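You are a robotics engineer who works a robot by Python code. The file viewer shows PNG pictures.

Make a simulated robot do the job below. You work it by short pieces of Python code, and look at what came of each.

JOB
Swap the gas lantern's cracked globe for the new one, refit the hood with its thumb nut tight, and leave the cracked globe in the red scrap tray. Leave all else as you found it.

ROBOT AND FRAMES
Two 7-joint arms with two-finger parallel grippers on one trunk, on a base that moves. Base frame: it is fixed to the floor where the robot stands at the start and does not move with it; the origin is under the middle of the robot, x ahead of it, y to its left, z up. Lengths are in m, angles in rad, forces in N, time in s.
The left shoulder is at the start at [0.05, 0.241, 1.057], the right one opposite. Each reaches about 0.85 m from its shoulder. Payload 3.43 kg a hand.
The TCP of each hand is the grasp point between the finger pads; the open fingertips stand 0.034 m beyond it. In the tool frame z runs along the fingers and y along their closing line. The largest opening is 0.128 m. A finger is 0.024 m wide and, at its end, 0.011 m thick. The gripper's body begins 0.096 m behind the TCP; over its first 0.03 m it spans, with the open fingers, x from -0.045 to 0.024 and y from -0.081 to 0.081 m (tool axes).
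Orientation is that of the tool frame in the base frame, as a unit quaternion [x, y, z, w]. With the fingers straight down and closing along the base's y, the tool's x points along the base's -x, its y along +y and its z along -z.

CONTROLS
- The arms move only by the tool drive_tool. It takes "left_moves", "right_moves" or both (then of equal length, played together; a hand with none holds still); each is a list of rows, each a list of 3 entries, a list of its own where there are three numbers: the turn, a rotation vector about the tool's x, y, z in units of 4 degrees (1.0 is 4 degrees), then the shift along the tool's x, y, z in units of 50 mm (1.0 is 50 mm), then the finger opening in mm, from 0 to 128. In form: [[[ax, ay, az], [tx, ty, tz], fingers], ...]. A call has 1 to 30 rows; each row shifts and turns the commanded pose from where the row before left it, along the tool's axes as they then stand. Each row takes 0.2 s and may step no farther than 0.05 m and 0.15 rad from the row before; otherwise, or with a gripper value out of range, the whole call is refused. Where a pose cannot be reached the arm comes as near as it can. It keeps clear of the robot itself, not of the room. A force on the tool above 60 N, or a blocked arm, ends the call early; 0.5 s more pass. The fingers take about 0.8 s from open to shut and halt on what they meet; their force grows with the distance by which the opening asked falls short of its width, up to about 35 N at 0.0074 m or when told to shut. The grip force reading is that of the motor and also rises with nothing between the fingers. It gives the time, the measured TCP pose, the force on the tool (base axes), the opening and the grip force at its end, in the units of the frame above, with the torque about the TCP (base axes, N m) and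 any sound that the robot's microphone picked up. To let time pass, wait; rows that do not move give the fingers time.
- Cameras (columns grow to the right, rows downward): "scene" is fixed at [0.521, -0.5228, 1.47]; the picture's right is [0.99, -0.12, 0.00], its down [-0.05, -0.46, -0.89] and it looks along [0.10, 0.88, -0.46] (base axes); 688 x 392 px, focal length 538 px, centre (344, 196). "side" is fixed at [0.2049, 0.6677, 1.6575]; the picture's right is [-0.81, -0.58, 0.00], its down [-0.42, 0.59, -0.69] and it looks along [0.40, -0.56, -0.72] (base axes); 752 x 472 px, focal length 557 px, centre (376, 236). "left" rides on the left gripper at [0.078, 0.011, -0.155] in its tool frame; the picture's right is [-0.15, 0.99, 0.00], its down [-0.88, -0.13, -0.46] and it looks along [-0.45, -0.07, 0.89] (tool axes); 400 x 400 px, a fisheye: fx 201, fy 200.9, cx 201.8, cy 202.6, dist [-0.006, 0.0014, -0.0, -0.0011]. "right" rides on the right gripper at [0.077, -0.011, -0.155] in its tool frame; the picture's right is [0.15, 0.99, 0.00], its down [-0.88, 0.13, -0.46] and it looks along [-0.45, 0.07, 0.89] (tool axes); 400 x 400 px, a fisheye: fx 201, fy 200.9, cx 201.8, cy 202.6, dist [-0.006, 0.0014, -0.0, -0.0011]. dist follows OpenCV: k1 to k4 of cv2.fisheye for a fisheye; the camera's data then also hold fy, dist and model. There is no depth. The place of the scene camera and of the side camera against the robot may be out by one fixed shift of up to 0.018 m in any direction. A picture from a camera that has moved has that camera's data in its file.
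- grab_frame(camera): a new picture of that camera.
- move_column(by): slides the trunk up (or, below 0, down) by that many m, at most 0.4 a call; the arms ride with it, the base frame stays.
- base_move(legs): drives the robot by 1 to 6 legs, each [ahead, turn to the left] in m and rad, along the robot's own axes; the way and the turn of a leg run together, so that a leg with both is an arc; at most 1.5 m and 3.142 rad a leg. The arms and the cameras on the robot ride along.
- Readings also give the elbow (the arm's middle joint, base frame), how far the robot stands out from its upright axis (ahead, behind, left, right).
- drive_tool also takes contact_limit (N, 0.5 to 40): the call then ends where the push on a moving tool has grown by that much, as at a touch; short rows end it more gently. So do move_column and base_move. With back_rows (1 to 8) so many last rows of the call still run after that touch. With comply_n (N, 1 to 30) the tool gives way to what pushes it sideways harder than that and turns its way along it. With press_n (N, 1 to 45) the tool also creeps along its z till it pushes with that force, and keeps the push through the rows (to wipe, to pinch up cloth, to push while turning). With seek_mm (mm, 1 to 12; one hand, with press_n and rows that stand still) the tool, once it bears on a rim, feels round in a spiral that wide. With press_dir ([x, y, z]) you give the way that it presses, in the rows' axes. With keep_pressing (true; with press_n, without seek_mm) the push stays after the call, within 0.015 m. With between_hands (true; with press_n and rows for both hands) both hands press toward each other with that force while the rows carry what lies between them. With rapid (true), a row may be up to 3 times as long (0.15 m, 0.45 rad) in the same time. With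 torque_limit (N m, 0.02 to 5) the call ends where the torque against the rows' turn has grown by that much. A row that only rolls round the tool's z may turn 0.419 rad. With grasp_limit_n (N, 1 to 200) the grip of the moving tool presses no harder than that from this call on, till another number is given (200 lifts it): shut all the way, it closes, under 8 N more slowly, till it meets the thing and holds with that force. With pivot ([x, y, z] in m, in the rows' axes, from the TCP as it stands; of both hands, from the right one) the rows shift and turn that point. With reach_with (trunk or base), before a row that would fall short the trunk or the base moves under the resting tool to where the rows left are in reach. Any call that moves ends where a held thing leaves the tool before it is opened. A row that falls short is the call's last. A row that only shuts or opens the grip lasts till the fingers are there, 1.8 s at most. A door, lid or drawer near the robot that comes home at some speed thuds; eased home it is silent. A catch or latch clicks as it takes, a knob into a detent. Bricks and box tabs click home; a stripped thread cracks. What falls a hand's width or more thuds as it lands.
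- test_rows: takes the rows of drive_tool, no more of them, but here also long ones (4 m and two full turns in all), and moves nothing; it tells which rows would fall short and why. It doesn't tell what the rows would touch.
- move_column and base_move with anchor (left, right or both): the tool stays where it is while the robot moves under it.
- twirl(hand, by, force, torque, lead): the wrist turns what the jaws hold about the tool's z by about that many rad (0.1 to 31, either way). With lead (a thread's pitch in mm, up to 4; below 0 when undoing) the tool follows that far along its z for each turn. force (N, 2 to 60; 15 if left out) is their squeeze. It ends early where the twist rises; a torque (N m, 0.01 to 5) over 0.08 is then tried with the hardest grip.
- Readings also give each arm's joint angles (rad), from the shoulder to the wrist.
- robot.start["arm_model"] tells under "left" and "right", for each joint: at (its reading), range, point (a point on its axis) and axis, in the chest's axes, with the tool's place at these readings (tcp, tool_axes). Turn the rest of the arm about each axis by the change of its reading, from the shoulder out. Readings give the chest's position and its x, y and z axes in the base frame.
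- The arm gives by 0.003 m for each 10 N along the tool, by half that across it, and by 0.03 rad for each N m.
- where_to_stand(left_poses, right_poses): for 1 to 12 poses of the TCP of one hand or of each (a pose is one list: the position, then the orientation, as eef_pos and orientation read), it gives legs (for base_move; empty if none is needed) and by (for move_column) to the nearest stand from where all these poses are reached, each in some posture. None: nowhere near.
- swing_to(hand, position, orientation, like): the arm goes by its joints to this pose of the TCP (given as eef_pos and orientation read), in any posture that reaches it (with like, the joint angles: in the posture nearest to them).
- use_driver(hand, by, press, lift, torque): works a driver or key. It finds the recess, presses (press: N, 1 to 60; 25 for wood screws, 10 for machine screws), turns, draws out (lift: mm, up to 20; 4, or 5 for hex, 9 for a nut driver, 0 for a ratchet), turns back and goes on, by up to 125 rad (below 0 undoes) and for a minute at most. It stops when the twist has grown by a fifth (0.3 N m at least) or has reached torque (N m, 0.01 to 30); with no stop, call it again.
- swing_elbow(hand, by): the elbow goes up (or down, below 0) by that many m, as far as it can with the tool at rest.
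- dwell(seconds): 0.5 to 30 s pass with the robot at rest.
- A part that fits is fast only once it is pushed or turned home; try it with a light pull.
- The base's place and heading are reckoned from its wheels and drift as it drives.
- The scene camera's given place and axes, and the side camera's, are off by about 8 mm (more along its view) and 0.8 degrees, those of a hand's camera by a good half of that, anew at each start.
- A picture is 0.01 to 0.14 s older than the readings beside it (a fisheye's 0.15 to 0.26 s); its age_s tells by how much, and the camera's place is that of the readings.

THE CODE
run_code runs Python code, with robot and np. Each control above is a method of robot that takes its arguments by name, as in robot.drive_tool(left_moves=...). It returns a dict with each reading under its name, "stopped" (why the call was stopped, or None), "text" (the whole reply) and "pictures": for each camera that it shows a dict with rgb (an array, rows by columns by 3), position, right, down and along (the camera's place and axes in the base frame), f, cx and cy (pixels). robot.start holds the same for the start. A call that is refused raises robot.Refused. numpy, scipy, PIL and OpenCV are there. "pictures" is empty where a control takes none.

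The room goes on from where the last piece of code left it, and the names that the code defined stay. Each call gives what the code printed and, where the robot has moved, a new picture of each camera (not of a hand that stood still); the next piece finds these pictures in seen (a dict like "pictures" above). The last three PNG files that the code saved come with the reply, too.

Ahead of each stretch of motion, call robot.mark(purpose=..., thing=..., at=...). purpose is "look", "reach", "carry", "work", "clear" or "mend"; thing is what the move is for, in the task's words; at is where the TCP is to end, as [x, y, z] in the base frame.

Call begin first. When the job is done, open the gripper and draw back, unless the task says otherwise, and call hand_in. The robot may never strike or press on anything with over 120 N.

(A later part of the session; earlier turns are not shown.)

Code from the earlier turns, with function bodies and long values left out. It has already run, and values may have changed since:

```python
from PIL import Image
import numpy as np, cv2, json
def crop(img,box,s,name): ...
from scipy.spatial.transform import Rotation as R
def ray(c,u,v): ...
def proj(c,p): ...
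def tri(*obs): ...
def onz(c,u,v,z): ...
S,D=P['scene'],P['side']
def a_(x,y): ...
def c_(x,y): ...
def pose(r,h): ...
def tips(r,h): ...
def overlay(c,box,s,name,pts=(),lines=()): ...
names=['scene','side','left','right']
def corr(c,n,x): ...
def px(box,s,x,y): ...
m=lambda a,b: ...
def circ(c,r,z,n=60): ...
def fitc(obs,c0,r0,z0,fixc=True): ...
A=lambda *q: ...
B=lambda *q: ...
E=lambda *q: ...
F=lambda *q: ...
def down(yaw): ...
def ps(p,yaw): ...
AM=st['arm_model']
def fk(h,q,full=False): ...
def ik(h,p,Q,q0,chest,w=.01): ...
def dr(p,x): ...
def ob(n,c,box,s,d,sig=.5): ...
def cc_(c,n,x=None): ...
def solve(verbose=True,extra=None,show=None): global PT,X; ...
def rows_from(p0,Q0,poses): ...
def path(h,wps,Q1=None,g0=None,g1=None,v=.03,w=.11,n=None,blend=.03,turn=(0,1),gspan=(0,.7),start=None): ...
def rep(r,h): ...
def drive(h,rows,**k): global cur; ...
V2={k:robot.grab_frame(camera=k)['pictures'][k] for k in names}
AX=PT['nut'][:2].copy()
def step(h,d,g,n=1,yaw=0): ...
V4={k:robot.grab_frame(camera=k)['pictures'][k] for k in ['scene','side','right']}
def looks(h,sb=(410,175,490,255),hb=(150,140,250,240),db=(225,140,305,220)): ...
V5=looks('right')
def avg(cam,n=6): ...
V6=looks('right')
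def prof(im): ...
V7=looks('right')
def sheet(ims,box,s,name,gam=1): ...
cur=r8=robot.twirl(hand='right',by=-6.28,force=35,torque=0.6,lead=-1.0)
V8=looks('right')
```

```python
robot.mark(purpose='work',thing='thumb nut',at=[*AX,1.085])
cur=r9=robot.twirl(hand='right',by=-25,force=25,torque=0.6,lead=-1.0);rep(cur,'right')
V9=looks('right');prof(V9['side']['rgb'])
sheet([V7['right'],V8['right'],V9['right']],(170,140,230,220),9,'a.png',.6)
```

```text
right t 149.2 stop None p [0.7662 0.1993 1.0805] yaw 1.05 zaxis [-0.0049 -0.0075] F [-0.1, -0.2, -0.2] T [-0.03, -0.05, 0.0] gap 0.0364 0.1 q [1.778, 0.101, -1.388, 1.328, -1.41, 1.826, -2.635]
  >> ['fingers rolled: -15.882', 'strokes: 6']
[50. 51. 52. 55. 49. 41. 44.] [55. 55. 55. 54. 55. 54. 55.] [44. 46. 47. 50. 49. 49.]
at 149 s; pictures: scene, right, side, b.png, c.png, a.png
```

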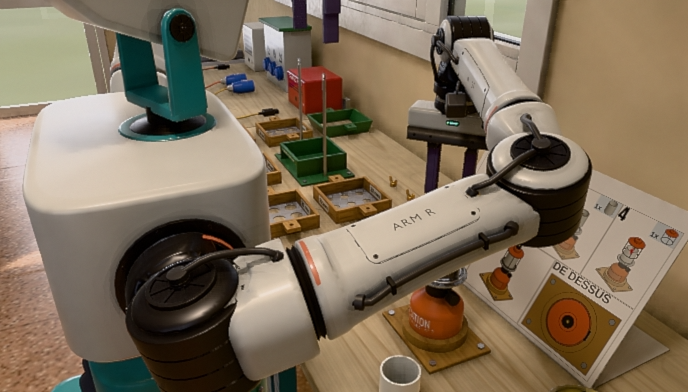

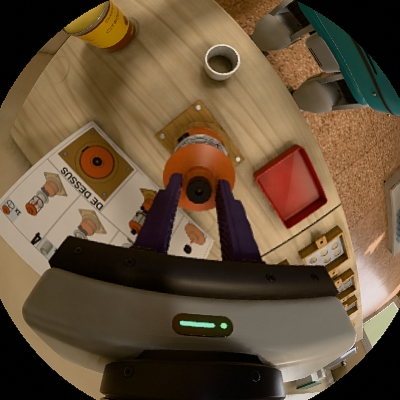

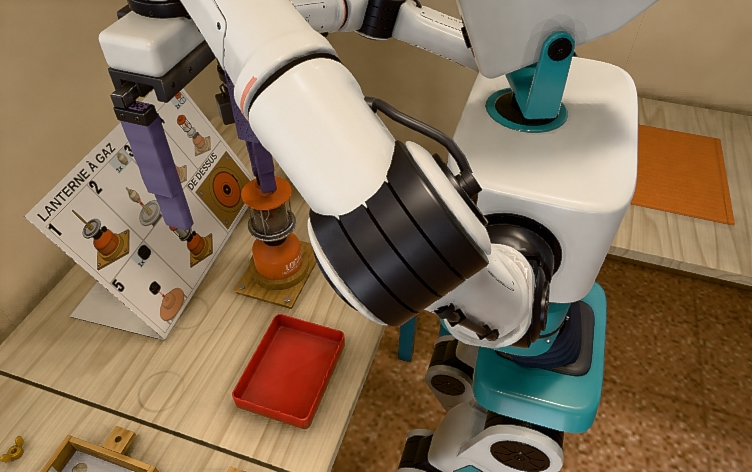

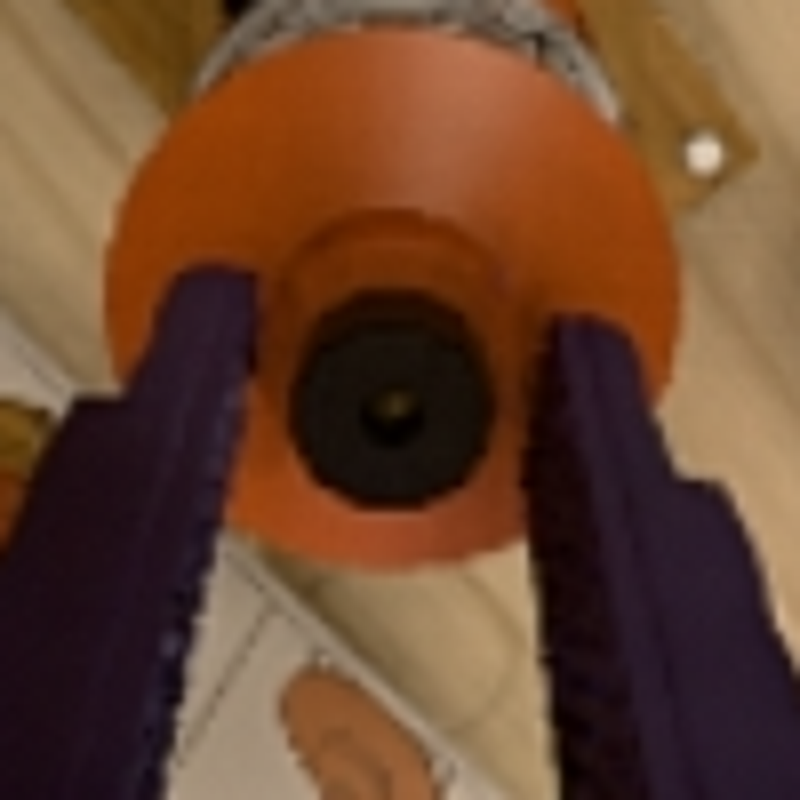

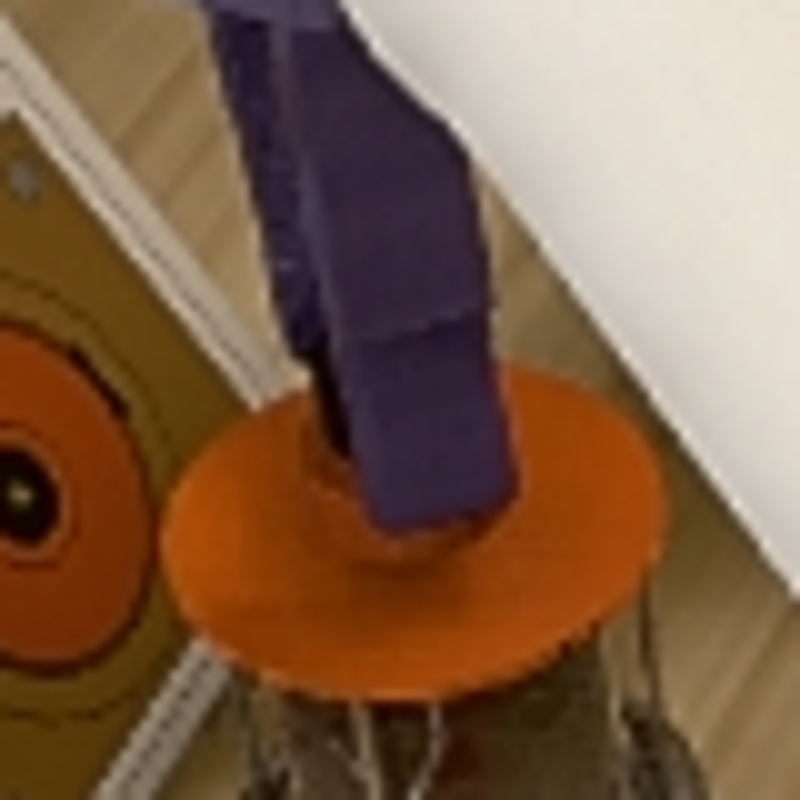

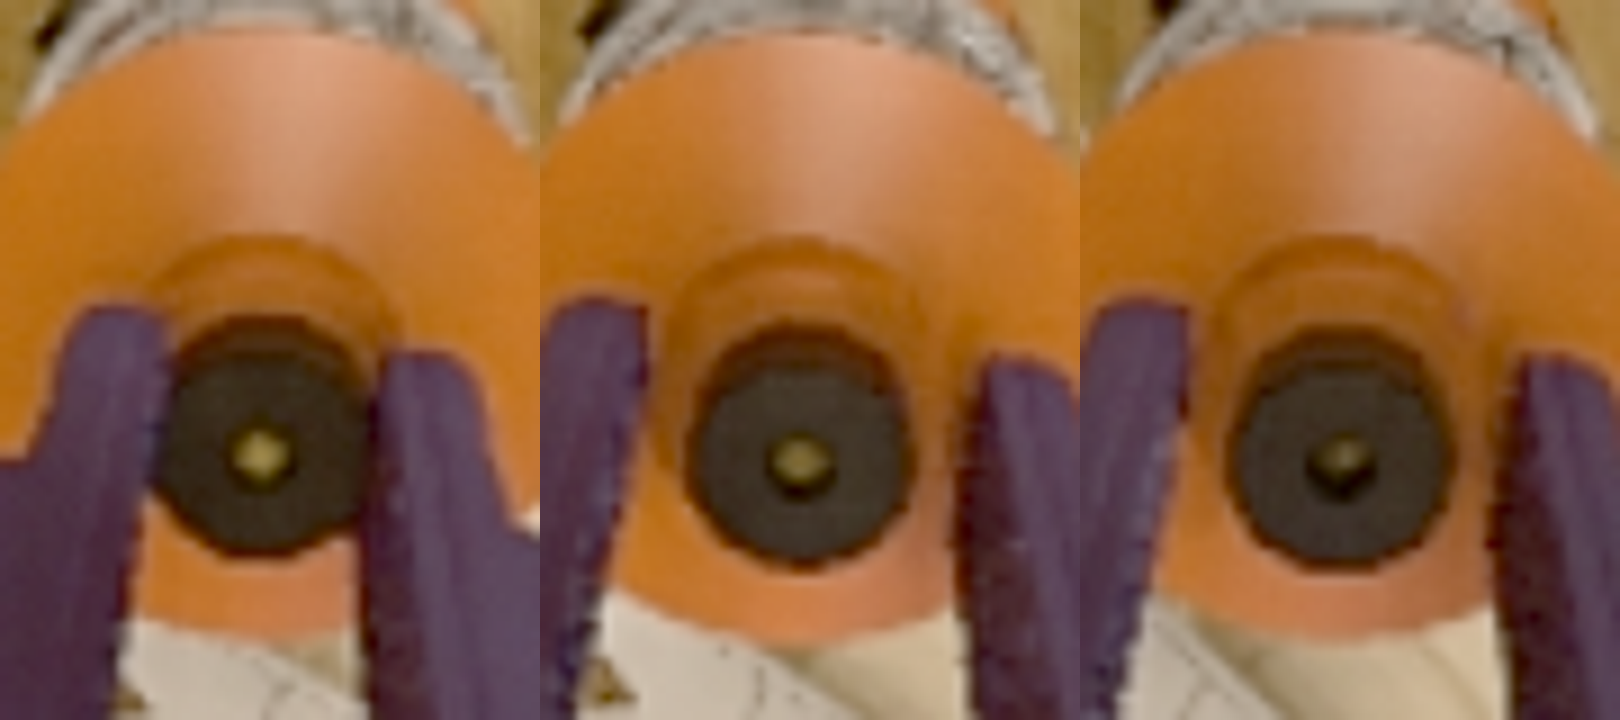

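```python
cur=r10=robot.twirl(hand='right',by=-15,force=25,torque=0.6,lead=-1.0);rep(cur,'right')
V10=looks('right');prof(V10['side']['rgb'])
sheet([V8['right'],V9['right'],V10['right']],(170,140,230,220),9,'a.png',.6)
```

```text
right t 165.4 stop it has come off its thread and is still held p [0.7661 0.1997 1.0854] yaw 1.045 zaxis [-0.0049 -0.0075] F [0.0, 0.5, 0.4] T [0.03, -0.01, -0.01] gap 0.0234 22.2 q [1.81, 0.105, -1.414, 1.319, -1.374, 1.81, -2.641]
  >> ['fingers rolled: -3.142', 'strokes: 2', 'stopped: it has come off its thread and is still held']
[43. 46. 48. 50. 50. 50. 50.] [ 54.  54.  54.  58.  64.  81. 128.] [50. 49. 52. 52. 53. 52.]
at 165 s; pictures: scene, right, side, b.png, c.png, a.png
```

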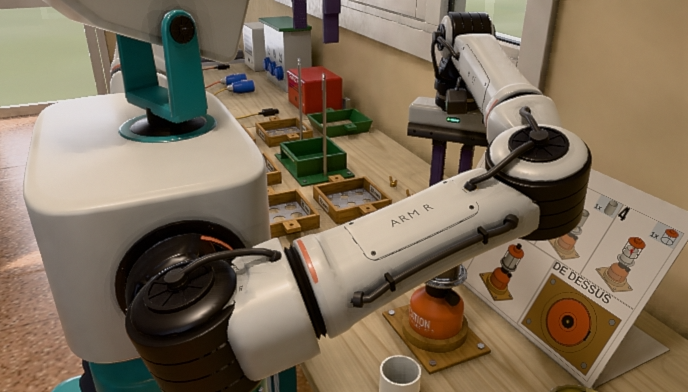

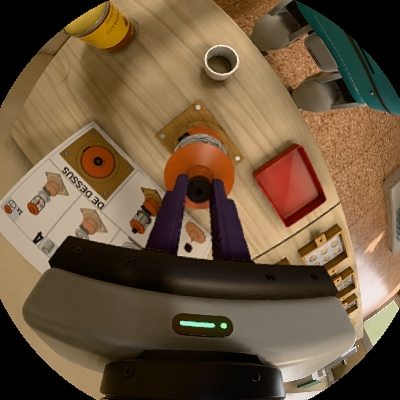

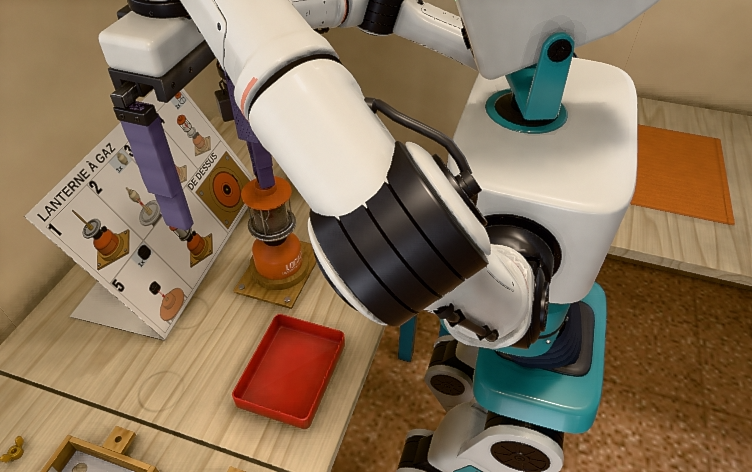

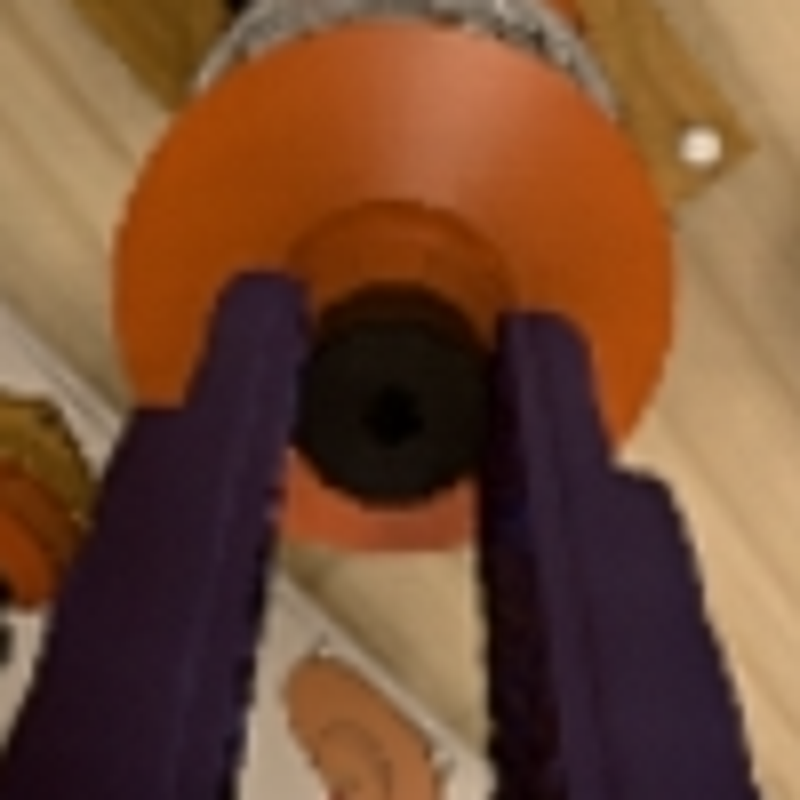

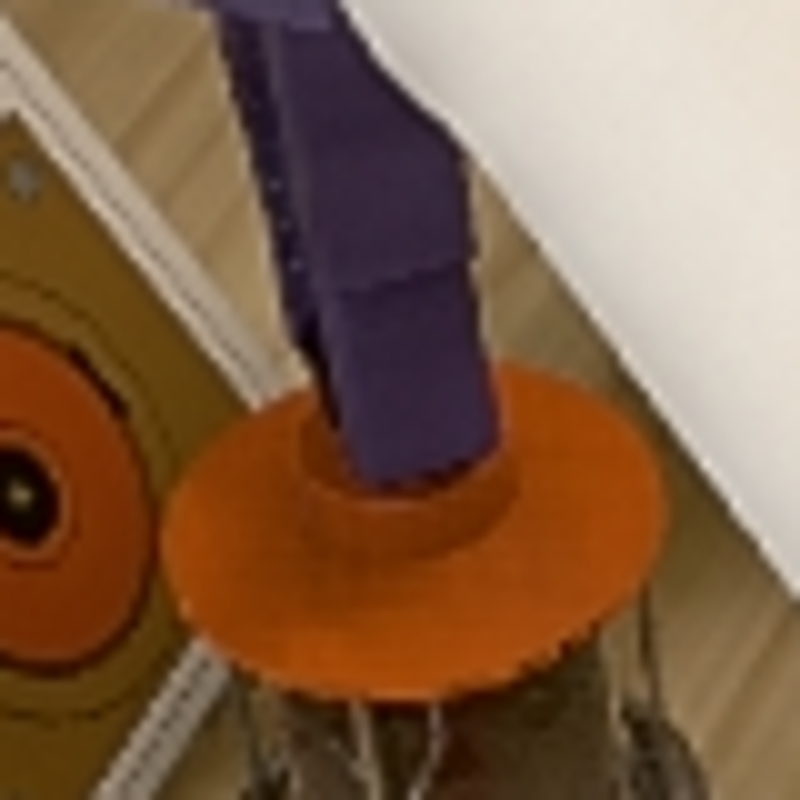

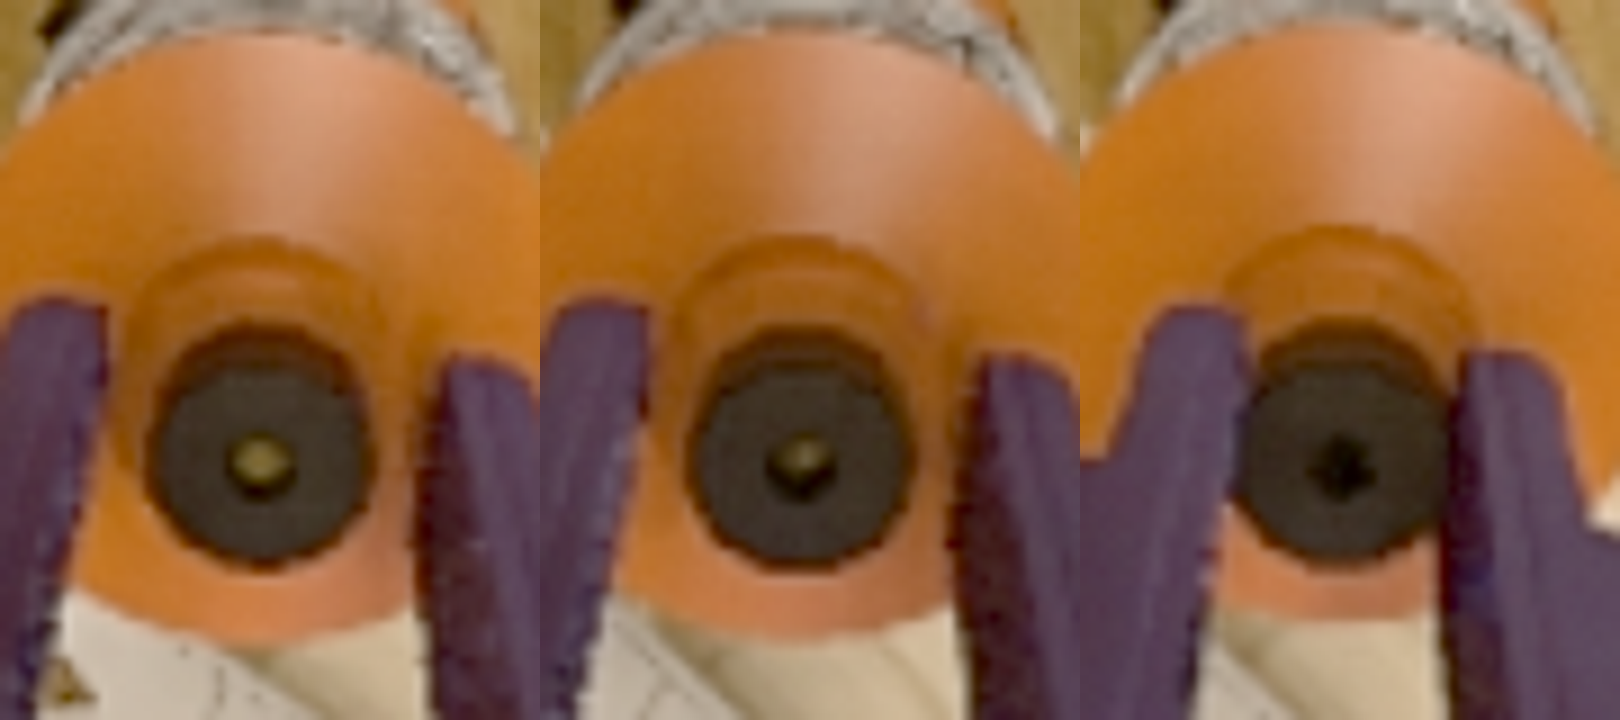

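```python
NUTPOSE=pose(r10,'right')
Dc,Sc=cc_(D,'side'),cc_(S,'scene')
o,d=ray(Dc,346,122);cb=onz(Dc,348,170,.817);t=np.dot(cb[:2]-o[:2],d[:2])/np.dot(d[:2],d[:2]);print('can top',o+t*d)
PARK=[.72,-.19,1.04]
rows=path('right',[[.7661,.1997,1.135],[.745,.05,1.135],PARK],down(.6),0,0,v=.035,blend=.02,turn=(.15,1))
rows=step('right',[0,0,.006],0)+rows
print(len(rows),robot.test_rows(right_moves=rows)['text'])
robot.mark(purpose='carry',thing='thumb nut',at=PARK)
r11=drive('right',rows)
V11=looks('right',sb=(400,190,490,300),db=(225,160,315,260))
```

```text
can top [ 0.84097214 -0.12021206  0.95093231]
18 every row is in reach
right t 169.5 stop None p [ 0.721  -0.1913  1.0484] yaw 0.609 zaxis [-0.0044  0.0007] F [-0.1, 0.2, -0.1] T [-0.02, -0.01, -0.01] gap 0.0229 34.5 q [1.861, 1.459, -1.445, 2.264, -1.269, 1.866, -2.609]
  >> ["right joints allow a turn about the tool's z of: [5.585, -0.349]"]
at 169 s; pictures: scene, right, side, a.png, b.png, c.png
```

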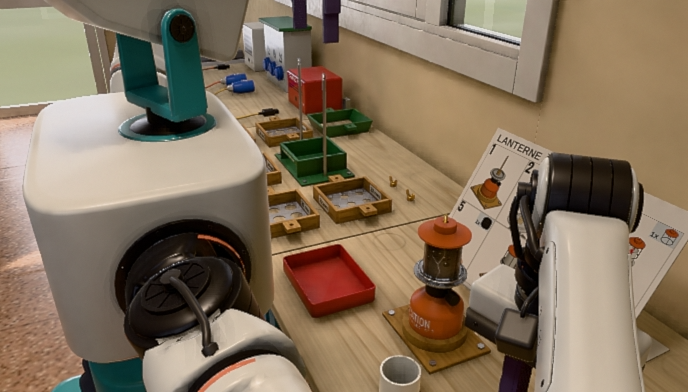

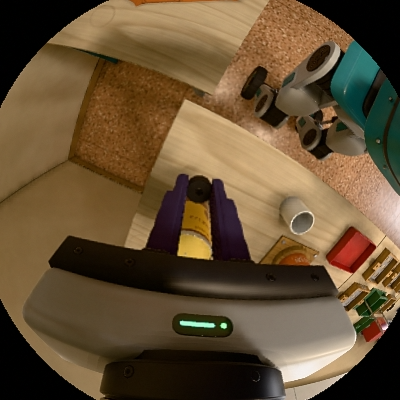

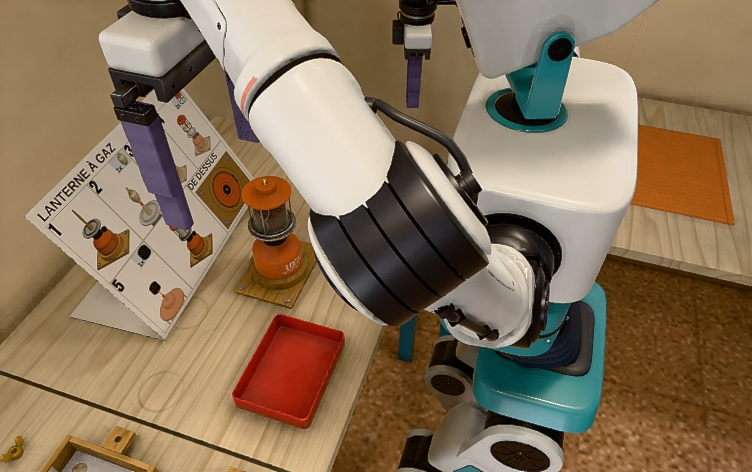

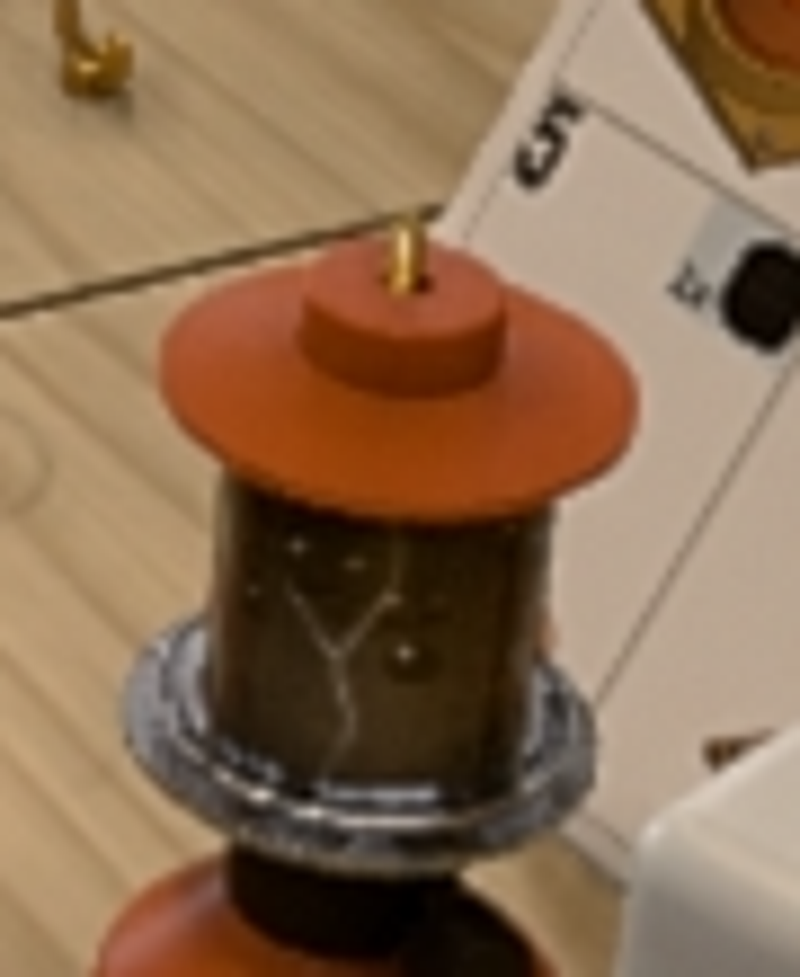

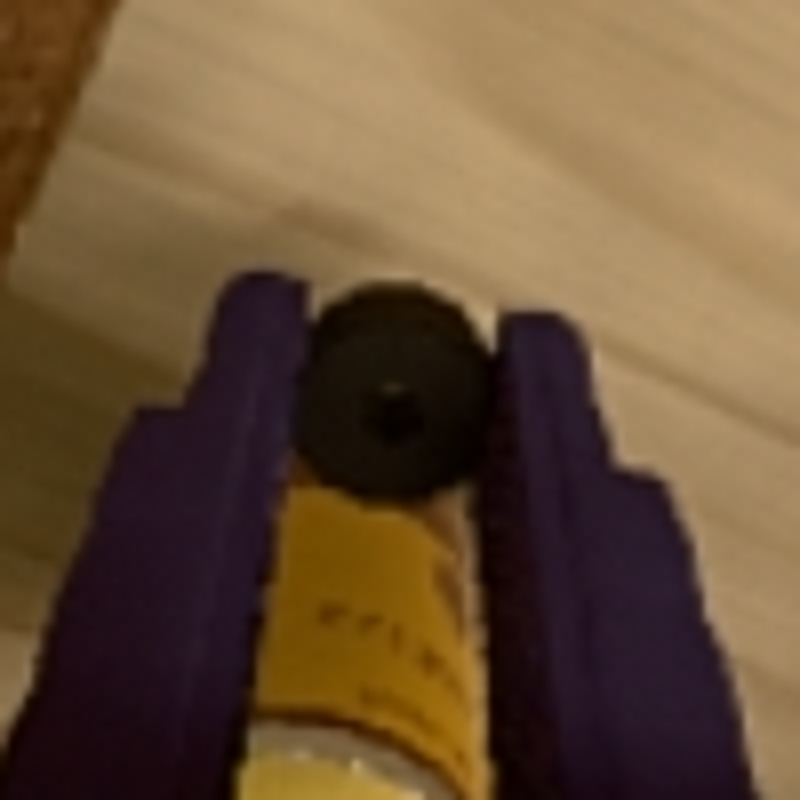

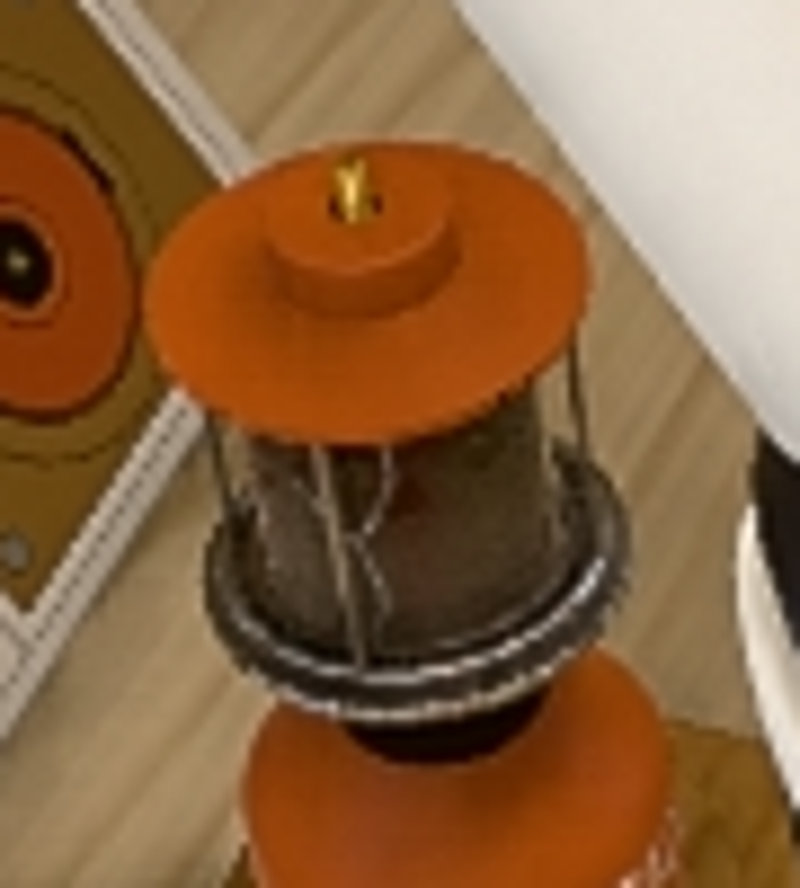

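```python
A2=lambda *q:[px((400,190),800/90,*p) for p in q];B2=lambda *q:[px((225,160),800/90,*p) for p in q]
print('boss top',fitc([(Sc,A2((404,340),(303,288),(507,300),(404,236),(340,326),(470,330))),(Dc,B2((362,272),(265,215),(452,205),(310,265),(420,252)))],AX,.0175,1.04,False))
print('boss bot',fitc([(Sc,A2((402,397),(300,342),(505,352),(340,385),(465,388))),(Dc,B2((366,319),(320,312),(425,298)))],AX,.0175,1.03))
print('rim',fitc([(Sc,A2((159,368),(638,408),(410,526),(260,485),(560,500),(230,277),(560,303))),(Dc,B2((143,302),(590,268),(360,446),(220,415),(520,392),(420,141)))],AX,.0427,1.02,False))
print('rod tip',tri((Sc,*A2((410,222))[0]),(Dc,*B2((349,165))[0])))
cur=r11
YL=.3
rows=path('left',[[*AX,1.17],[*AX,1.11]],down(YL),128,52,v=.035,blend=.05)
print(robot.test_rows(left_moves=rows)['text'])
ch=(np.array(r11['chest position']),.29)
for p in([*AX,1.11],[*AX,1.19],[.74,.39,.94],[.597,.358,.89],[.6707,.0558,.885]):
    q,e=ik('left',p,down(YL),np.array([2.2,.3,-1.9,1.4,-1.,1.5,-2.1]),ch);print(np.round(q,2),round(e,3),np.round(R.from_euler('z',.29).apply(fk('left',q,True)[2][3])+ch[0],2))
```

```text
boss top (array([0.0177, 1.0397, 0.7666, 0.1988]), np.float64(0.35))
boss bot (array([0.0181, 1.0284]), np.float64(0.77))
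rim (array([0.0429, 1.0194, 0.7674, 0.1992]), np.float64(1.14))
rod tip (array([0.76656677, 0.1998423 , 1.05170073]), [0.0007, 0.0007])
left hand would fall short: row 6, 7, 8, 9, 10, 11 (row 6: joint 2, 6 at its end (1 is at the shoulder); short by 0.023 m and 0.0 rad; another posture of the arm reaches the last pose; with reach_with the robot looks for a place from which the rows are in reach)
[ 2.15  0.18 -1.82  1.38 -0.99  1.56 -2.01] 0.0 [0.55 0.41 1.34]
[ 2.29  0.12 -1.84  1.18 -0.85  1.7  -2.12] 0.0 [0.53 0.38 1.37]
[ 1.78  0.72 -1.85  1.68 -1.43  1.42 -2.21] 0.0 [0.49 0.55 1.22]
[ 1.66  1.   -1.85  2.27 -1.67  1.38 -1.86] 0.0 [0.42 0.59 1.18]
[ 1.65 -0.08 -1.8   1.68 -1.52  1.33 -1.38] 0.0 [0.62 0.34 1.19]
at 169 s; pictures: scene, side
```

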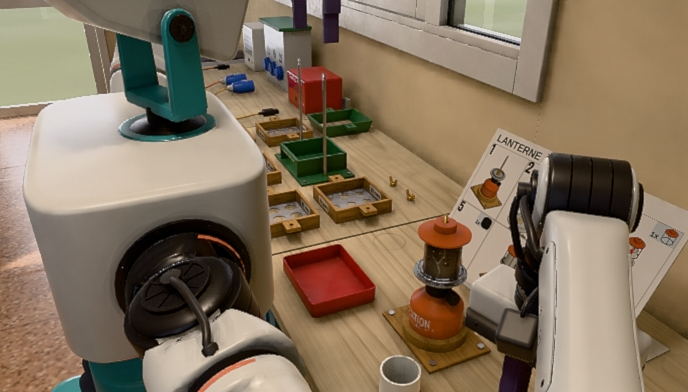

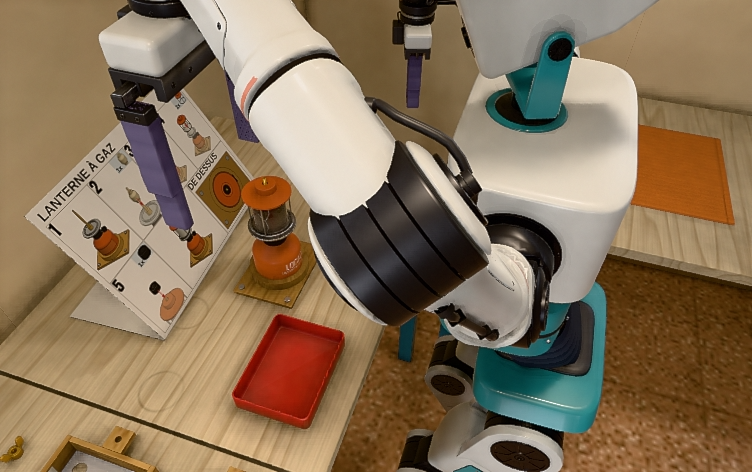

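```python
q0=np.array(r11['left_joint angles'])
for tgt in([*AX,1.20],):
  for seed in([2.25,.15,-1.84,1.2,-.9,1.7,-2.1],[1.9,.25,-1.4,1.2,-1.3,1.95,-2.0]):
    q1,e=ik('left',tgt,down(YL),np.array(seed),ch,w=.05);print(np.round(q1,2),e)
    for t in np.linspace(0,1,9):
        a,b,pts=fk('left',q0+(q1-q0)*t,True);W=lambda p:np.round(R.from_euler('z',.29).apply(p)+ch[0],2)
        print(' ',round(t,2),W(a),'z',np.round(b[:,2],2),'wrist',W(pts[5]),'elbow',W(pts[3]))
```

```text
[ 2.29  0.11 -1.81  1.15 -0.86  1.74 -2.12] 0.0005714822891600349
  0.0 [0.59 0.41 1.32] z [ 0.  0. -1.] wrist [0.59 0.41 1.56] elbow [0.33 0.48 1.42]
  0.12 [0.53 0.53 1.33] z [ 0.17 -0.27 -0.95] wrist [0.48 0.57 1.55] elbow [0.24 0.53 1.37]
  0.25 [0.51 0.59 1.27] z [ 0.27 -0.53 -0.8 ] wrist [0.41 0.7  1.46] elbow [0.21 0.57 1.28]
  0.38 [0.54 0.61 1.2 ] z [ 0.25 -0.75 -0.62] wrist [0.43 0.76 1.35] elbow [0.23 0.6  1.19]
  0.5 [0.62 0.55 1.17] z [ 0.09 -0.87 -0.49] wrist [0.54 0.74 1.28] elbow [0.31 0.61 1.14]
  0.62 [0.7  0.46 1.17] z [-0.13 -0.86 -0.5 ] wrist [0.67 0.66 1.28] elbow [0.41 0.59 1.15]
  0.75 [0.74 0.34 1.18] z [-0.28 -0.7  -0.66] wrist [0.76 0.51 1.34] elbow [0.49 0.55 1.2 ]
  0.88 [0.76 0.24 1.19] z [-0.25 -0.39 -0.89] wrist [0.79 0.35 1.4 ] elbow [0.54 0.48 1.29]
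  1.0 [0.77 0.2  1.2 ] z [ 0. -0. -1.] wrist [0.77 0.2  1.44] elbow [0.54 0.38 1.37]
[ 2.07  0.12 -1.45  1.15 -1.17  1.92 -2.01] 0.0007830100922855422
  0.0 [0.59 0.41 1.32] z [ 0.  0. -1.] wrist [0.59 0.41 1.56] elbow [0.33 0.48 1.42]
  0.12 [0.53 0.53 1.33] z [ 0.16 -0.23 -0.96] wrist [0.48 0.57 1.55] elbow [0.25 0.53 1.37]
  0.25 [0.5  0.6  1.27] z [ 0.26 -0.46 -0.85] wrist [0.41 0.69 1.47] elbow [0.21 0.57 1.28]
  0.38 [0.52 0.62 1.2 ] z [ 0.24 -0.67 -0.7 ] wrist [0.42 0.75 1.37] elbow [0.23 0.6  1.19]
  0.5 [0.6  0.58 1.15] z [ 0.12 -0.8  -0.59] wrist [0.52 0.75 1.29] elbow [0.3  0.61 1.14]
  0.62 [0.68 0.49 1.14] z [-0.08 -0.81 -0.59] wrist [0.64 0.68 1.28] elbow [0.4  0.59 1.13]
  0.75 [0.74 0.38 1.16] z [-0.23 -0.66 -0.71] wrist [0.75 0.55 1.33] elbow [0.49 0.55 1.17]
  0.88 [0.76 0.28 1.18] z [-0.22 -0.38 -0.9 ] wrist [0.79 0.38 1.4 ] elbow [0.55 0.49 1.24]
  1.0 [0.77 0.2  1.2 ] z [ 0. -0. -1.] wrist [0.77 0.2  1.44] elbow [0.57 0.39 1.32]
at 169 s; pictures: none, as the robot has not moved
```

```python
AX=np.array([.7665,.1996])
robot.mark(purpose='reach',thing='hood',at=[*AX,1.068])
cur=r12=robot.swing_to(hand='left',position=[*AX,1.19],orientation=down(YL).as_quat().tolist(),like=[2.29,.11,-1.81,1.15,-.86,1.74,-2.12]);rep(cur,'left')
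V12={k:robot.grab_frame(camera=k)['pictures'][k] for k in names}
p,Q=pose(cur,'left')
if cur['stopped'] is None and np.linalg.norm(p-[*AX,1.19])<.01:
    r13=drive('left',path('left',[[*AX,1.10]],down(YL),128,52,v=.022,gspan=(0,.8)))
    V13=looks('left',sb=(400,170,490,280),db=(225,140,315,240))
```

```text
Traceback (most recent call last):
  File "code31", line 4, in <module>
    cur=r12=robot.swing_to(hand='left',position=[*AX,1.19],orientation=down(YL).as_quat().tolist(),like=[2.29,.11,-1.81,1.15,-.86,1.74,-2.12]);rep(cur,'left')
            ~~~~~~~~~~~~~~^^^^^^^^^^^^^^^^^^^^^^^^^^^^^^^^^^^^^^^^^^^^^^^^^^^^^^^^^^^^^^^^^^^^^^^^^^^^^^^^^^^^^^^^^^^^^^^^^^^^^^^^^^^^^^^^^^^^
Refused: it found no way there; nothing moved
at 169 s; pictures: scene, side
```

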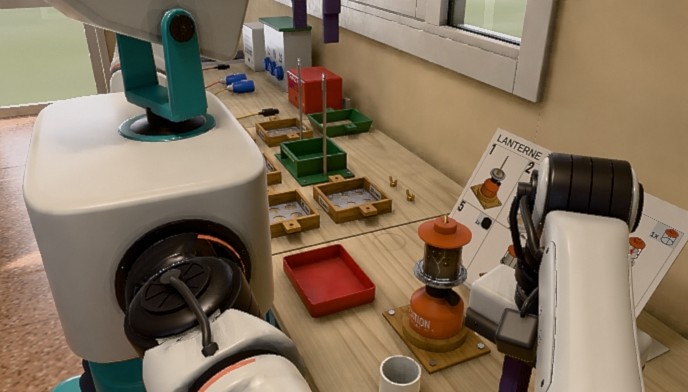

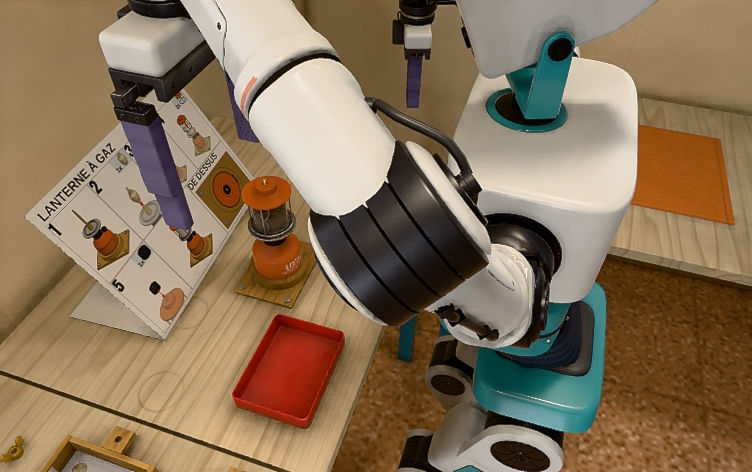

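```python
Wf=lambda p:R.from_euler('z',.29).apply(p)+ch[0]
def dev(q0,q1):
    Pp=np.array([Wf(fk('left',q0+(q1-q0)*t)[0]) for t in np.linspace(0,1,15)])
    a,b=Pp[0],Pp[-1];u=np.clip((Pp-a)@(b-a)/((b-a)@(b-a)),0,1)
    return np.linalg.norm(Pp-a-u[:,None]*(b-a),axis=1).max(),min(a[2],b[2])-Pp[:,2].min()
for tgt in([*AX,1.19],[*AX,1.14],[.73,.28,1.19],[.70,.35,1.19],[.68,.40,1.15],[.65,.42,1.2]):
  for seed in([2.6,.1,-2.3,1.2,-.4,1.5,-2.1],[2.25,.15,-1.84,1.2,-.9,1.7,-2.1],[1.8,.25,-1.3,1.2,-1.3,1.95,-2.0]):
    q1,e=ik('left',tgt,down(YL),np.array(seed),ch,w=.05);print(np.round(tgt,2),np.round(q1,2),round(e,3),np.round(dev(q0,q1),3))
```

```text
[0.77 0.2  1.19] [ 2.47  0.03 -2.17  1.18 -0.56  1.57 -2.28] 0.001 [0.212 0.014]
[0.77 0.2  1.19] [ 2.27  0.12 -1.82  1.18 -0.87  1.71 -2.11] 0.0 [0.229 0.031]
[0.77 0.2  1.19] [ 2.03  0.13 -1.41  1.18 -1.21  1.93 -1.98] 0.001 [0.251 0.056]
[0.77 0.2  1.14] [ 2.43  0.06 -2.19  1.31 -0.59  1.43 -2.24] 0.0 [0.209 0.001]
[0.77 0.2  1.14] [ 2.21  0.16 -1.84  1.31 -0.92  1.6  -2.06] 0.0 [0.228 0.   ]
[0.77 0.2  1.14] [ 1.93  0.18 -1.42  1.31 -1.27  1.86 -1.92] 0.0 [0.255 0.032]
[0.73 0.28 1.19] [ 2.55  0.28 -2.21  1.42 -0.63  1.55 -2.32] 0.0 [0.205 0.011]
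[0.73 0.28 1.19] [ 2.32  0.39 -1.84  1.42 -0.9   1.72 -2.15] 0.0 [0.219 0.026]
[0.73 0.28 1.19] [ 2.03  0.4  -1.4   1.42 -1.18  1.96 -2.  ] 0.0 [0.238 0.046]
[0.7  0.35 1.19] [ 2.6   0.48 -2.25  1.54 -0.71  1.58 -2.39] 0.001 [0.211 0.02 ]
[0.7  0.35 1.19] [ 2.36  0.6  -1.87  1.54 -0.94  1.76 -2.22] 0.001 [0.223 0.03 ]
[0.7  0.35 1.19] [ 2.03  0.61 -1.4   1.54 -1.17  2.   -2.08] 0.001 [0.237 0.042]
[0.68 0.4  1.15] [ 2.6   0.65 -2.31  1.68 -0.82  1.53 -2.42] 0.001 [0.215 0.014]
[0.68 0.4  1.15] [ 2.33  0.77 -1.91  1.68 -1.03  1.73 -2.27] 0.001 [0.225 0.017]
[0.68 0.4  1.15] [ 1.95  0.8  -1.4   1.68 -1.23  1.97 -2.15] 0.001 [0.237 0.025]
[0.65 0.42 1.2 ] [ 2.69  0.72 -2.28  1.64 -0.81  1.69 -2.46] 0.001 [0.216 0.035]
[0.65 0.42 1.2 ] [ 2.43  0.82 -1.89  1.64 -0.98  1.86 -2.32] 0.001 [0.224 0.037]
[0.65 0.42 1.2 ] [ 2.19  0.85 -1.55  1.64 -1.1   2.01 -2.22] 0.001 [0.23 0.04]
at 169 s; pictures: none, as the robot has not moved
```

```python
for tgt in([*AX,1.19],[*AX,1.15],[.75,.24,1.17],[.73,.28,1.17]):
  for seed in([2.8,.0,-2.56,1.2,-.2,1.4,-2.4],[2.9,-.1,-2.56,1.3,0,1.3,-2.5],[2.6,.1,-2.4,1.2,-.4,1.5,-2.3]):
    q1,e=ik('left',tgt,down(YL),np.array(seed),ch,w=.15);q1,e=ik('left',tgt,down(YL),q1,ch,w=.1);print(np.round(tgt,2),np.round(q1,2),round(e,3),np.round(dev(q0,q1),3))
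# other branches
rng=np.random.default_rng(0);rg=np.array(AM['left']['range']);res=[]
for i in range(40):
    q1,e=ik('left',[*AX,1.17],down(YL),rng.uniform(rg[:,0],rg[:,1]),ch,w=.005)
    if e<.005: res.append((dev(q0,q1),q1))
for d_,q1 in sorted(res,key=lambda a:a[0][0])[:12]: print(np.round(d_,3),np.round(q1,2))
```

```text
[0.77 0.2  1.19] [ 2.6  -0.08 -2.43  1.18 -0.28  1.49 -2.45] 0.0 [0.198 0.017]
[0.77 0.2  1.19] [ 2.64 -0.12 -2.51  1.18 -0.2   1.48 -2.5 ] 0.0 [0.195 0.02 ]
[0.77 0.2  1.19] [ 2.53 -0.01 -2.28  1.18 -0.45  1.53 -2.34] 0.0 [0.206 0.011]
[0.77 0.2  1.15] [ 2.58 -0.08 -2.45  1.29 -0.3   1.37 -2.43] 0.0 [0.192 0.011]
[0.77 0.2  1.15] [ 2.62 -0.12 -2.51  1.29 -0.22  1.36 -2.48] 0.0 [0.19  0.014]
[0.77 0.2  1.15] [ 2.5   0.   -2.29  1.29 -0.47  1.42 -2.32] 0.0 [0.202 0.005]
[0.75 0.24 1.17] [ 2.64  0.03 -2.47  1.36 -0.32  1.4  -2.48] 0.0 [0.191 0.016]
[0.75 0.24 1.17] [ 2.66 -0.   -2.51  1.36 -0.28  1.39 -2.51] 0.0 [0.189 0.018]
[0.75 0.24 1.17] [ 2.56  0.11 -2.31  1.36 -0.49  1.45 -2.36] 0.0 [0.2   0.009]
[0.73 0.28 1.17] [ 2.69  0.13 -2.51  1.47 -0.37  1.38 -2.51] 0.0 [0.188 0.017]
[0.73 0.28 1.17] [ 2.7   0.13 -2.51  1.47 -0.36  1.38 -2.52] 0.0 [0.188 0.018]
[0.73 0.28 1.17] [ 2.61  0.23 -2.34  1.47 -0.53  1.44 -2.39] 0.0 [0.198 0.011]
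[0.228 0.018] [ 2.25  0.14 -1.82  1.24 -0.9   1.67 -2.08]
[0.228 0.019] [ 2.24  0.14 -1.81  1.24 -0.9   1.68 -2.08]
[0.228 0.019] [ 2.24  0.14 -1.81  1.24 -0.9   1.68 -2.08]
[0.228 0.019] [ 2.24  0.14 -1.81  1.24 -0.91  1.68 -2.08]
[0.228 0.019] [ 2.24  0.14 -1.81  1.24 -0.91  1.68 -2.08]
[0.424 0.   ] [ 2.2   0.15 -1.74  1.24  2.17 -1.72  1.09]
[0.424 0.   ] [ 2.19  0.15 -1.73  1.24  2.17 -1.72  1.09]
[0.426 0.   ] [ 2.18  0.15 -1.71  1.24  2.15 -1.73  1.1 ]
[0.426 0.   ] [ 2.18  0.15 -1.71  1.24  2.15 -1.73  1.1 ]
[0.426 0.   ] [ 2.17  0.15 -1.7   1.24  2.15 -1.73  1.1 ]
[0.427 0.   ] [ 2.17  0.16 -1.69  1.24  2.13 -1.74  1.11]
at 169 s; pictures: none, as the robot has not moved
```

```python
tg=[.758,.22,1.165]
q1,e=ik('left',tg,down(YL),np.array([2.66,-.03,-2.5,1.33,-.25,1.38,-2.5]),ch,w=.15);print(np.round(q1,2),dev(q0,q1))
robot.mark(purpose='reach',thing='hood',at=[*AX,1.068])
cur=r12=robot.swing_to(hand='left',position=tg,orientation=down(YL).as_quat().tolist(),like=q1.tolist());rep(cur,'left')
V12={k:robot.grab_frame(camera=k)['pictures'][k] for k in names}
p,Q=pose(cur,'left')
if cur['stopped'] is None and np.linalg.norm(p-tg)<.01:
    r13=drive('left',path('left',[[*AX,1.13],[*AX,1.10]],down(YL),128,52,v=.018,gspan=(0,.8)))
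    V13=looks('left',sb=(400,170,490,280),db=(225,140,315,240))
```

```text
[ 2.63 -0.04 -2.48  1.32 -0.28  1.39 -2.47] (np.float64(0.19053986302122294), np.float64(0.01501752145721924))
Traceback (most recent call last):
  File "code34", line 5, in <module>
    cur=r12=robot.swing_to(hand='left',position=tg,orientation=down(YL).as_quat().tolist(),like=q1.tolist());rep(cur,'left')
            ~~~~~~~~~~~~~~^^^^^^^^^^^^^^^^^^^^^^^^^^^^^^^^^^^^^^^^^^^^^^^^^^^^^^^^^^^^^^^^^^^^^^^^^^^^^^^^^^
Refused: it found no way there; nothing moved
at 169 s; pictures: scene, side
```

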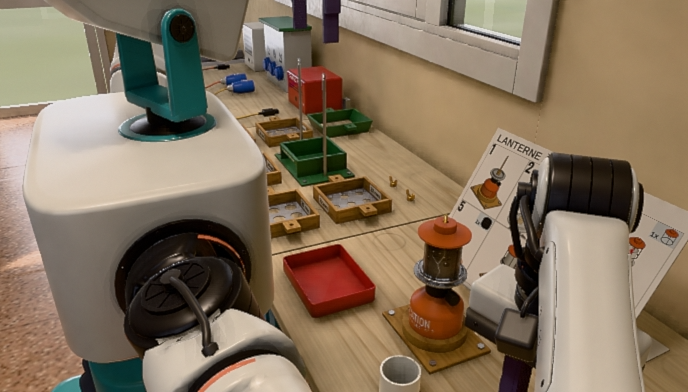

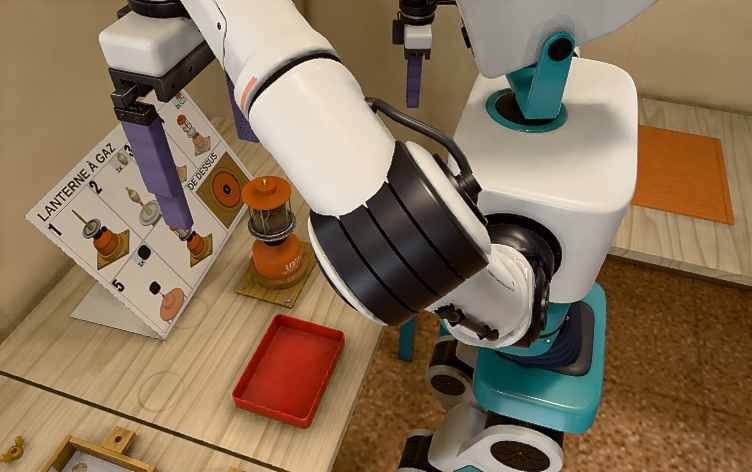

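```python
robot.mark(purpose='reach',thing='hood',at=[*AX,1.068])
done=False
for tg,y,like in[([*AX,1.17],YL,None),([.74,.27,1.17],YL,None),([.74,.27,1.17],YL,[2.68,.1,-2.5,1.44,-.33,1.38,-2.5]),([.70,.35,1.16],YL,None),([.70,.35,1.16],YL,[2.7,.35,-2.5,1.6,-.5,1.4,-2.55])]:
    try:
        k={} if like is None else dict(like=like)
        cur=r12=robot.swing_to(hand='left',position=tg,orientation=down(y).as_quat().tolist(),**k);rep(cur,'left');done=True;print(tg,like);break
    except robot.Refused as e: print(tg,like,e)
```

```text
[np.float64(0.7665), np.float64(0.1996), 1.17] None it found no way there; nothing moved
[0.74, 0.27, 1.17] None it found no way there; nothing moved
[0.74, 0.27, 1.17] [2.68, 0.1, -2.5, 1.44, -0.33, 1.38, -2.5] it found no way there; nothing moved
left t 171.0 stop None p [0.7006 0.3504 1.1594] yaw 0.303 zaxis [-0.0009  0.0059] F [1.0, -0.5, -0.1] T [0.02, -0.01, 0.02] gap 0.1281 0.0 q [-0.696, 2.564, 1.068, 1.616, -0.873, 1.602, -2.269]
[0.7, 0.35, 1.16] None
at 171 s; pictures: scene, left, side
```

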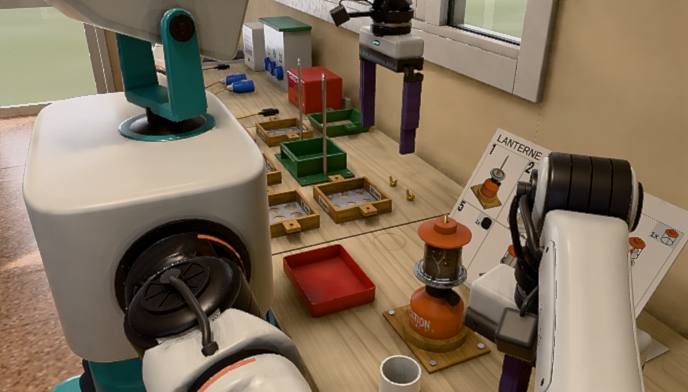

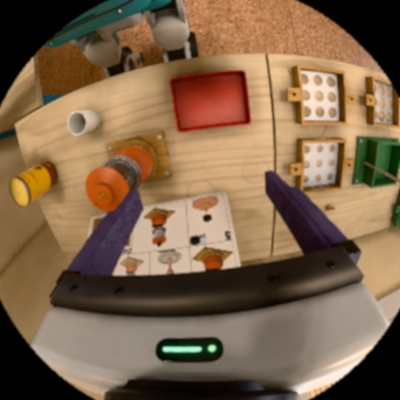

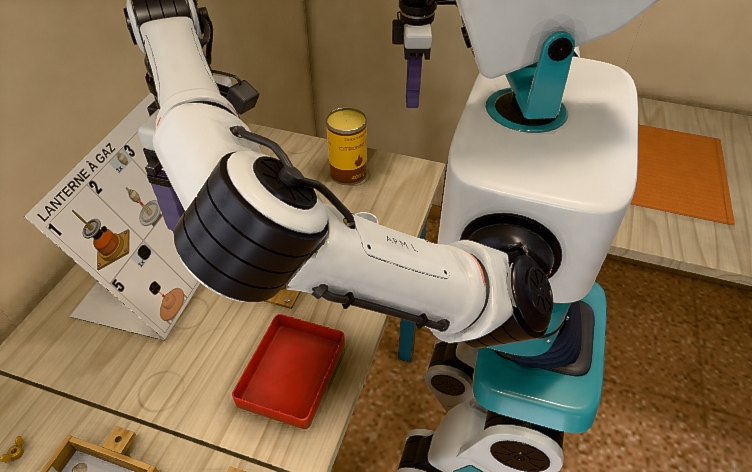

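```python
from scipy.optimize import minimize
q0=np.array(cur['left_joint angles']);ch=(np.array(cur['chest position']),.29)
tg=[*AX,1.16]
q2,e=ik('left',tg,down(YL),np.array([2.35,.1,-2.0,1.25,-.7,1.55,-2.15]),ch,w=.1)
def trace(qs,n=7):
    out=[]
    for a,b in zip(qs,qs[1:]):
        for t in np.linspace(0,1,n):
            p,M,pts=fk('left',a+(b-a)*t,True);out.append((Wf(p),R.from_euler('z',.29).apply(M[:,2]),Wf(pts[5]),Wf(pts[3])))
    return [np.array(x) for x in zip(*out)]
def cost(qm):
    p,z,w,el=trace([q0,qm,q2])
    return np.linalg.norm(np.diff(p,axis=0),axis=1).sum()+.5*np.linalg.norm(np.diff(w,axis=0),axis=1).sum()+.3*np.linalg.norm(np.diff(el,axis=0),axis=1).sum()+.1*np.linalg.norm(np.diff(z,axis=0),axis=1).sum()+200*(np.clip(1.155-p[:,2],0,1)**2).sum()+.02*((qm-(q0+q2)/2)**2).sum()
s=minimize(cost,(q0+q2)/2,bounds=[(a+.1,b-.1) for a,b in AM['left']['range']]);qm=s.x
print(np.round(qm,2),np.round(q2,2),dev(q0,qm),dev(qm,q2),dev(q0,q2))
for a in zip(*trace([q0,qm,q2])): print([np.round(x,2).tolist() for x in a])
```

```text
[ 0.6   1.8  -0.02  2.28 -0.8   1.01 -2.21] [ 2.35  0.11 -2.01  1.27 -0.74  1.56 -2.16] (np.float64(0.07636016445146715), np.float64(0.0)) (np.float64(0.03866167708052437), np.float64(0.013710874051954702)) (np.float64(0.2776812483531195), np.float64(0.05657728455023747))
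[[0.7, 0.35, 1.16], [0.0, 0.0, -1.0], [0.7, 0.35, 1.4], [0.44, 0.5, 1.37]]
[[0.68, 0.39, 1.18], [0.13, -0.0, -0.99], [0.65, 0.39, 1.41], [0.38, 0.52, 1.39]]
[[0.66, 0.42, 1.19], [0.25, -0.04, -0.97], [0.6, 0.43, 1.42], [0.32, 0.53, 1.38]]
[[0.64, 0.44, 1.19], [0.37, -0.11, -0.92], [0.55, 0.46, 1.41], [0.27, 0.54, 1.36]]
[[0.62, 0.43, 1.19], [0.48, -0.22, -0.85], [0.51, 0.48, 1.39], [0.23, 0.56, 1.33]]
[[0.62, 0.41, 1.19], [0.56, -0.34, -0.75], [0.48, 0.49, 1.37], [0.21, 0.57, 1.28]]
[[0.61, 0.36, 1.19], [0.6, -0.48, -0.64], [0.47, 0.48, 1.34], [0.2, 0.58, 1.24]]
[[0.61, 0.36, 1.19], [0.6, -0.48, -0.64], [0.47, 0.48, 1.34], [0.2, 0.58, 1.24]]
[[0.64, 0.37, 1.2], [0.56, -0.67, -0.49], [0.51, 0.53, 1.32], [0.25, 0.6, 1.17]]
[[0.68, 0.34, 1.2], [0.4, -0.82, -0.42], [0.58, 0.53, 1.3], [0.34, 0.61, 1.15]]
[[0.71, 0.27, 1.19], [0.17, -0.86, -0.49], [0.67, 0.47, 1.3], [0.43, 0.59, 1.17]]
[[0.72, 0.2, 1.17], [-0.03, -0.73, -0.68], [0.73, 0.38, 1.33], [0.5, 0.54, 1.23]]
[[0.74, 0.18, 1.15], [-0.09, -0.43, -0.9], [0.76, 0.28, 1.36], [0.53, 0.47, 1.31]]
[[0.77, 0.2, 1.16], [0.0, -0.0, -1.0], [0.77, 0.2, 1.4], [0.52, 0.38, 1.39]]
at 171 s; pictures: none, as the robot has not moved
```

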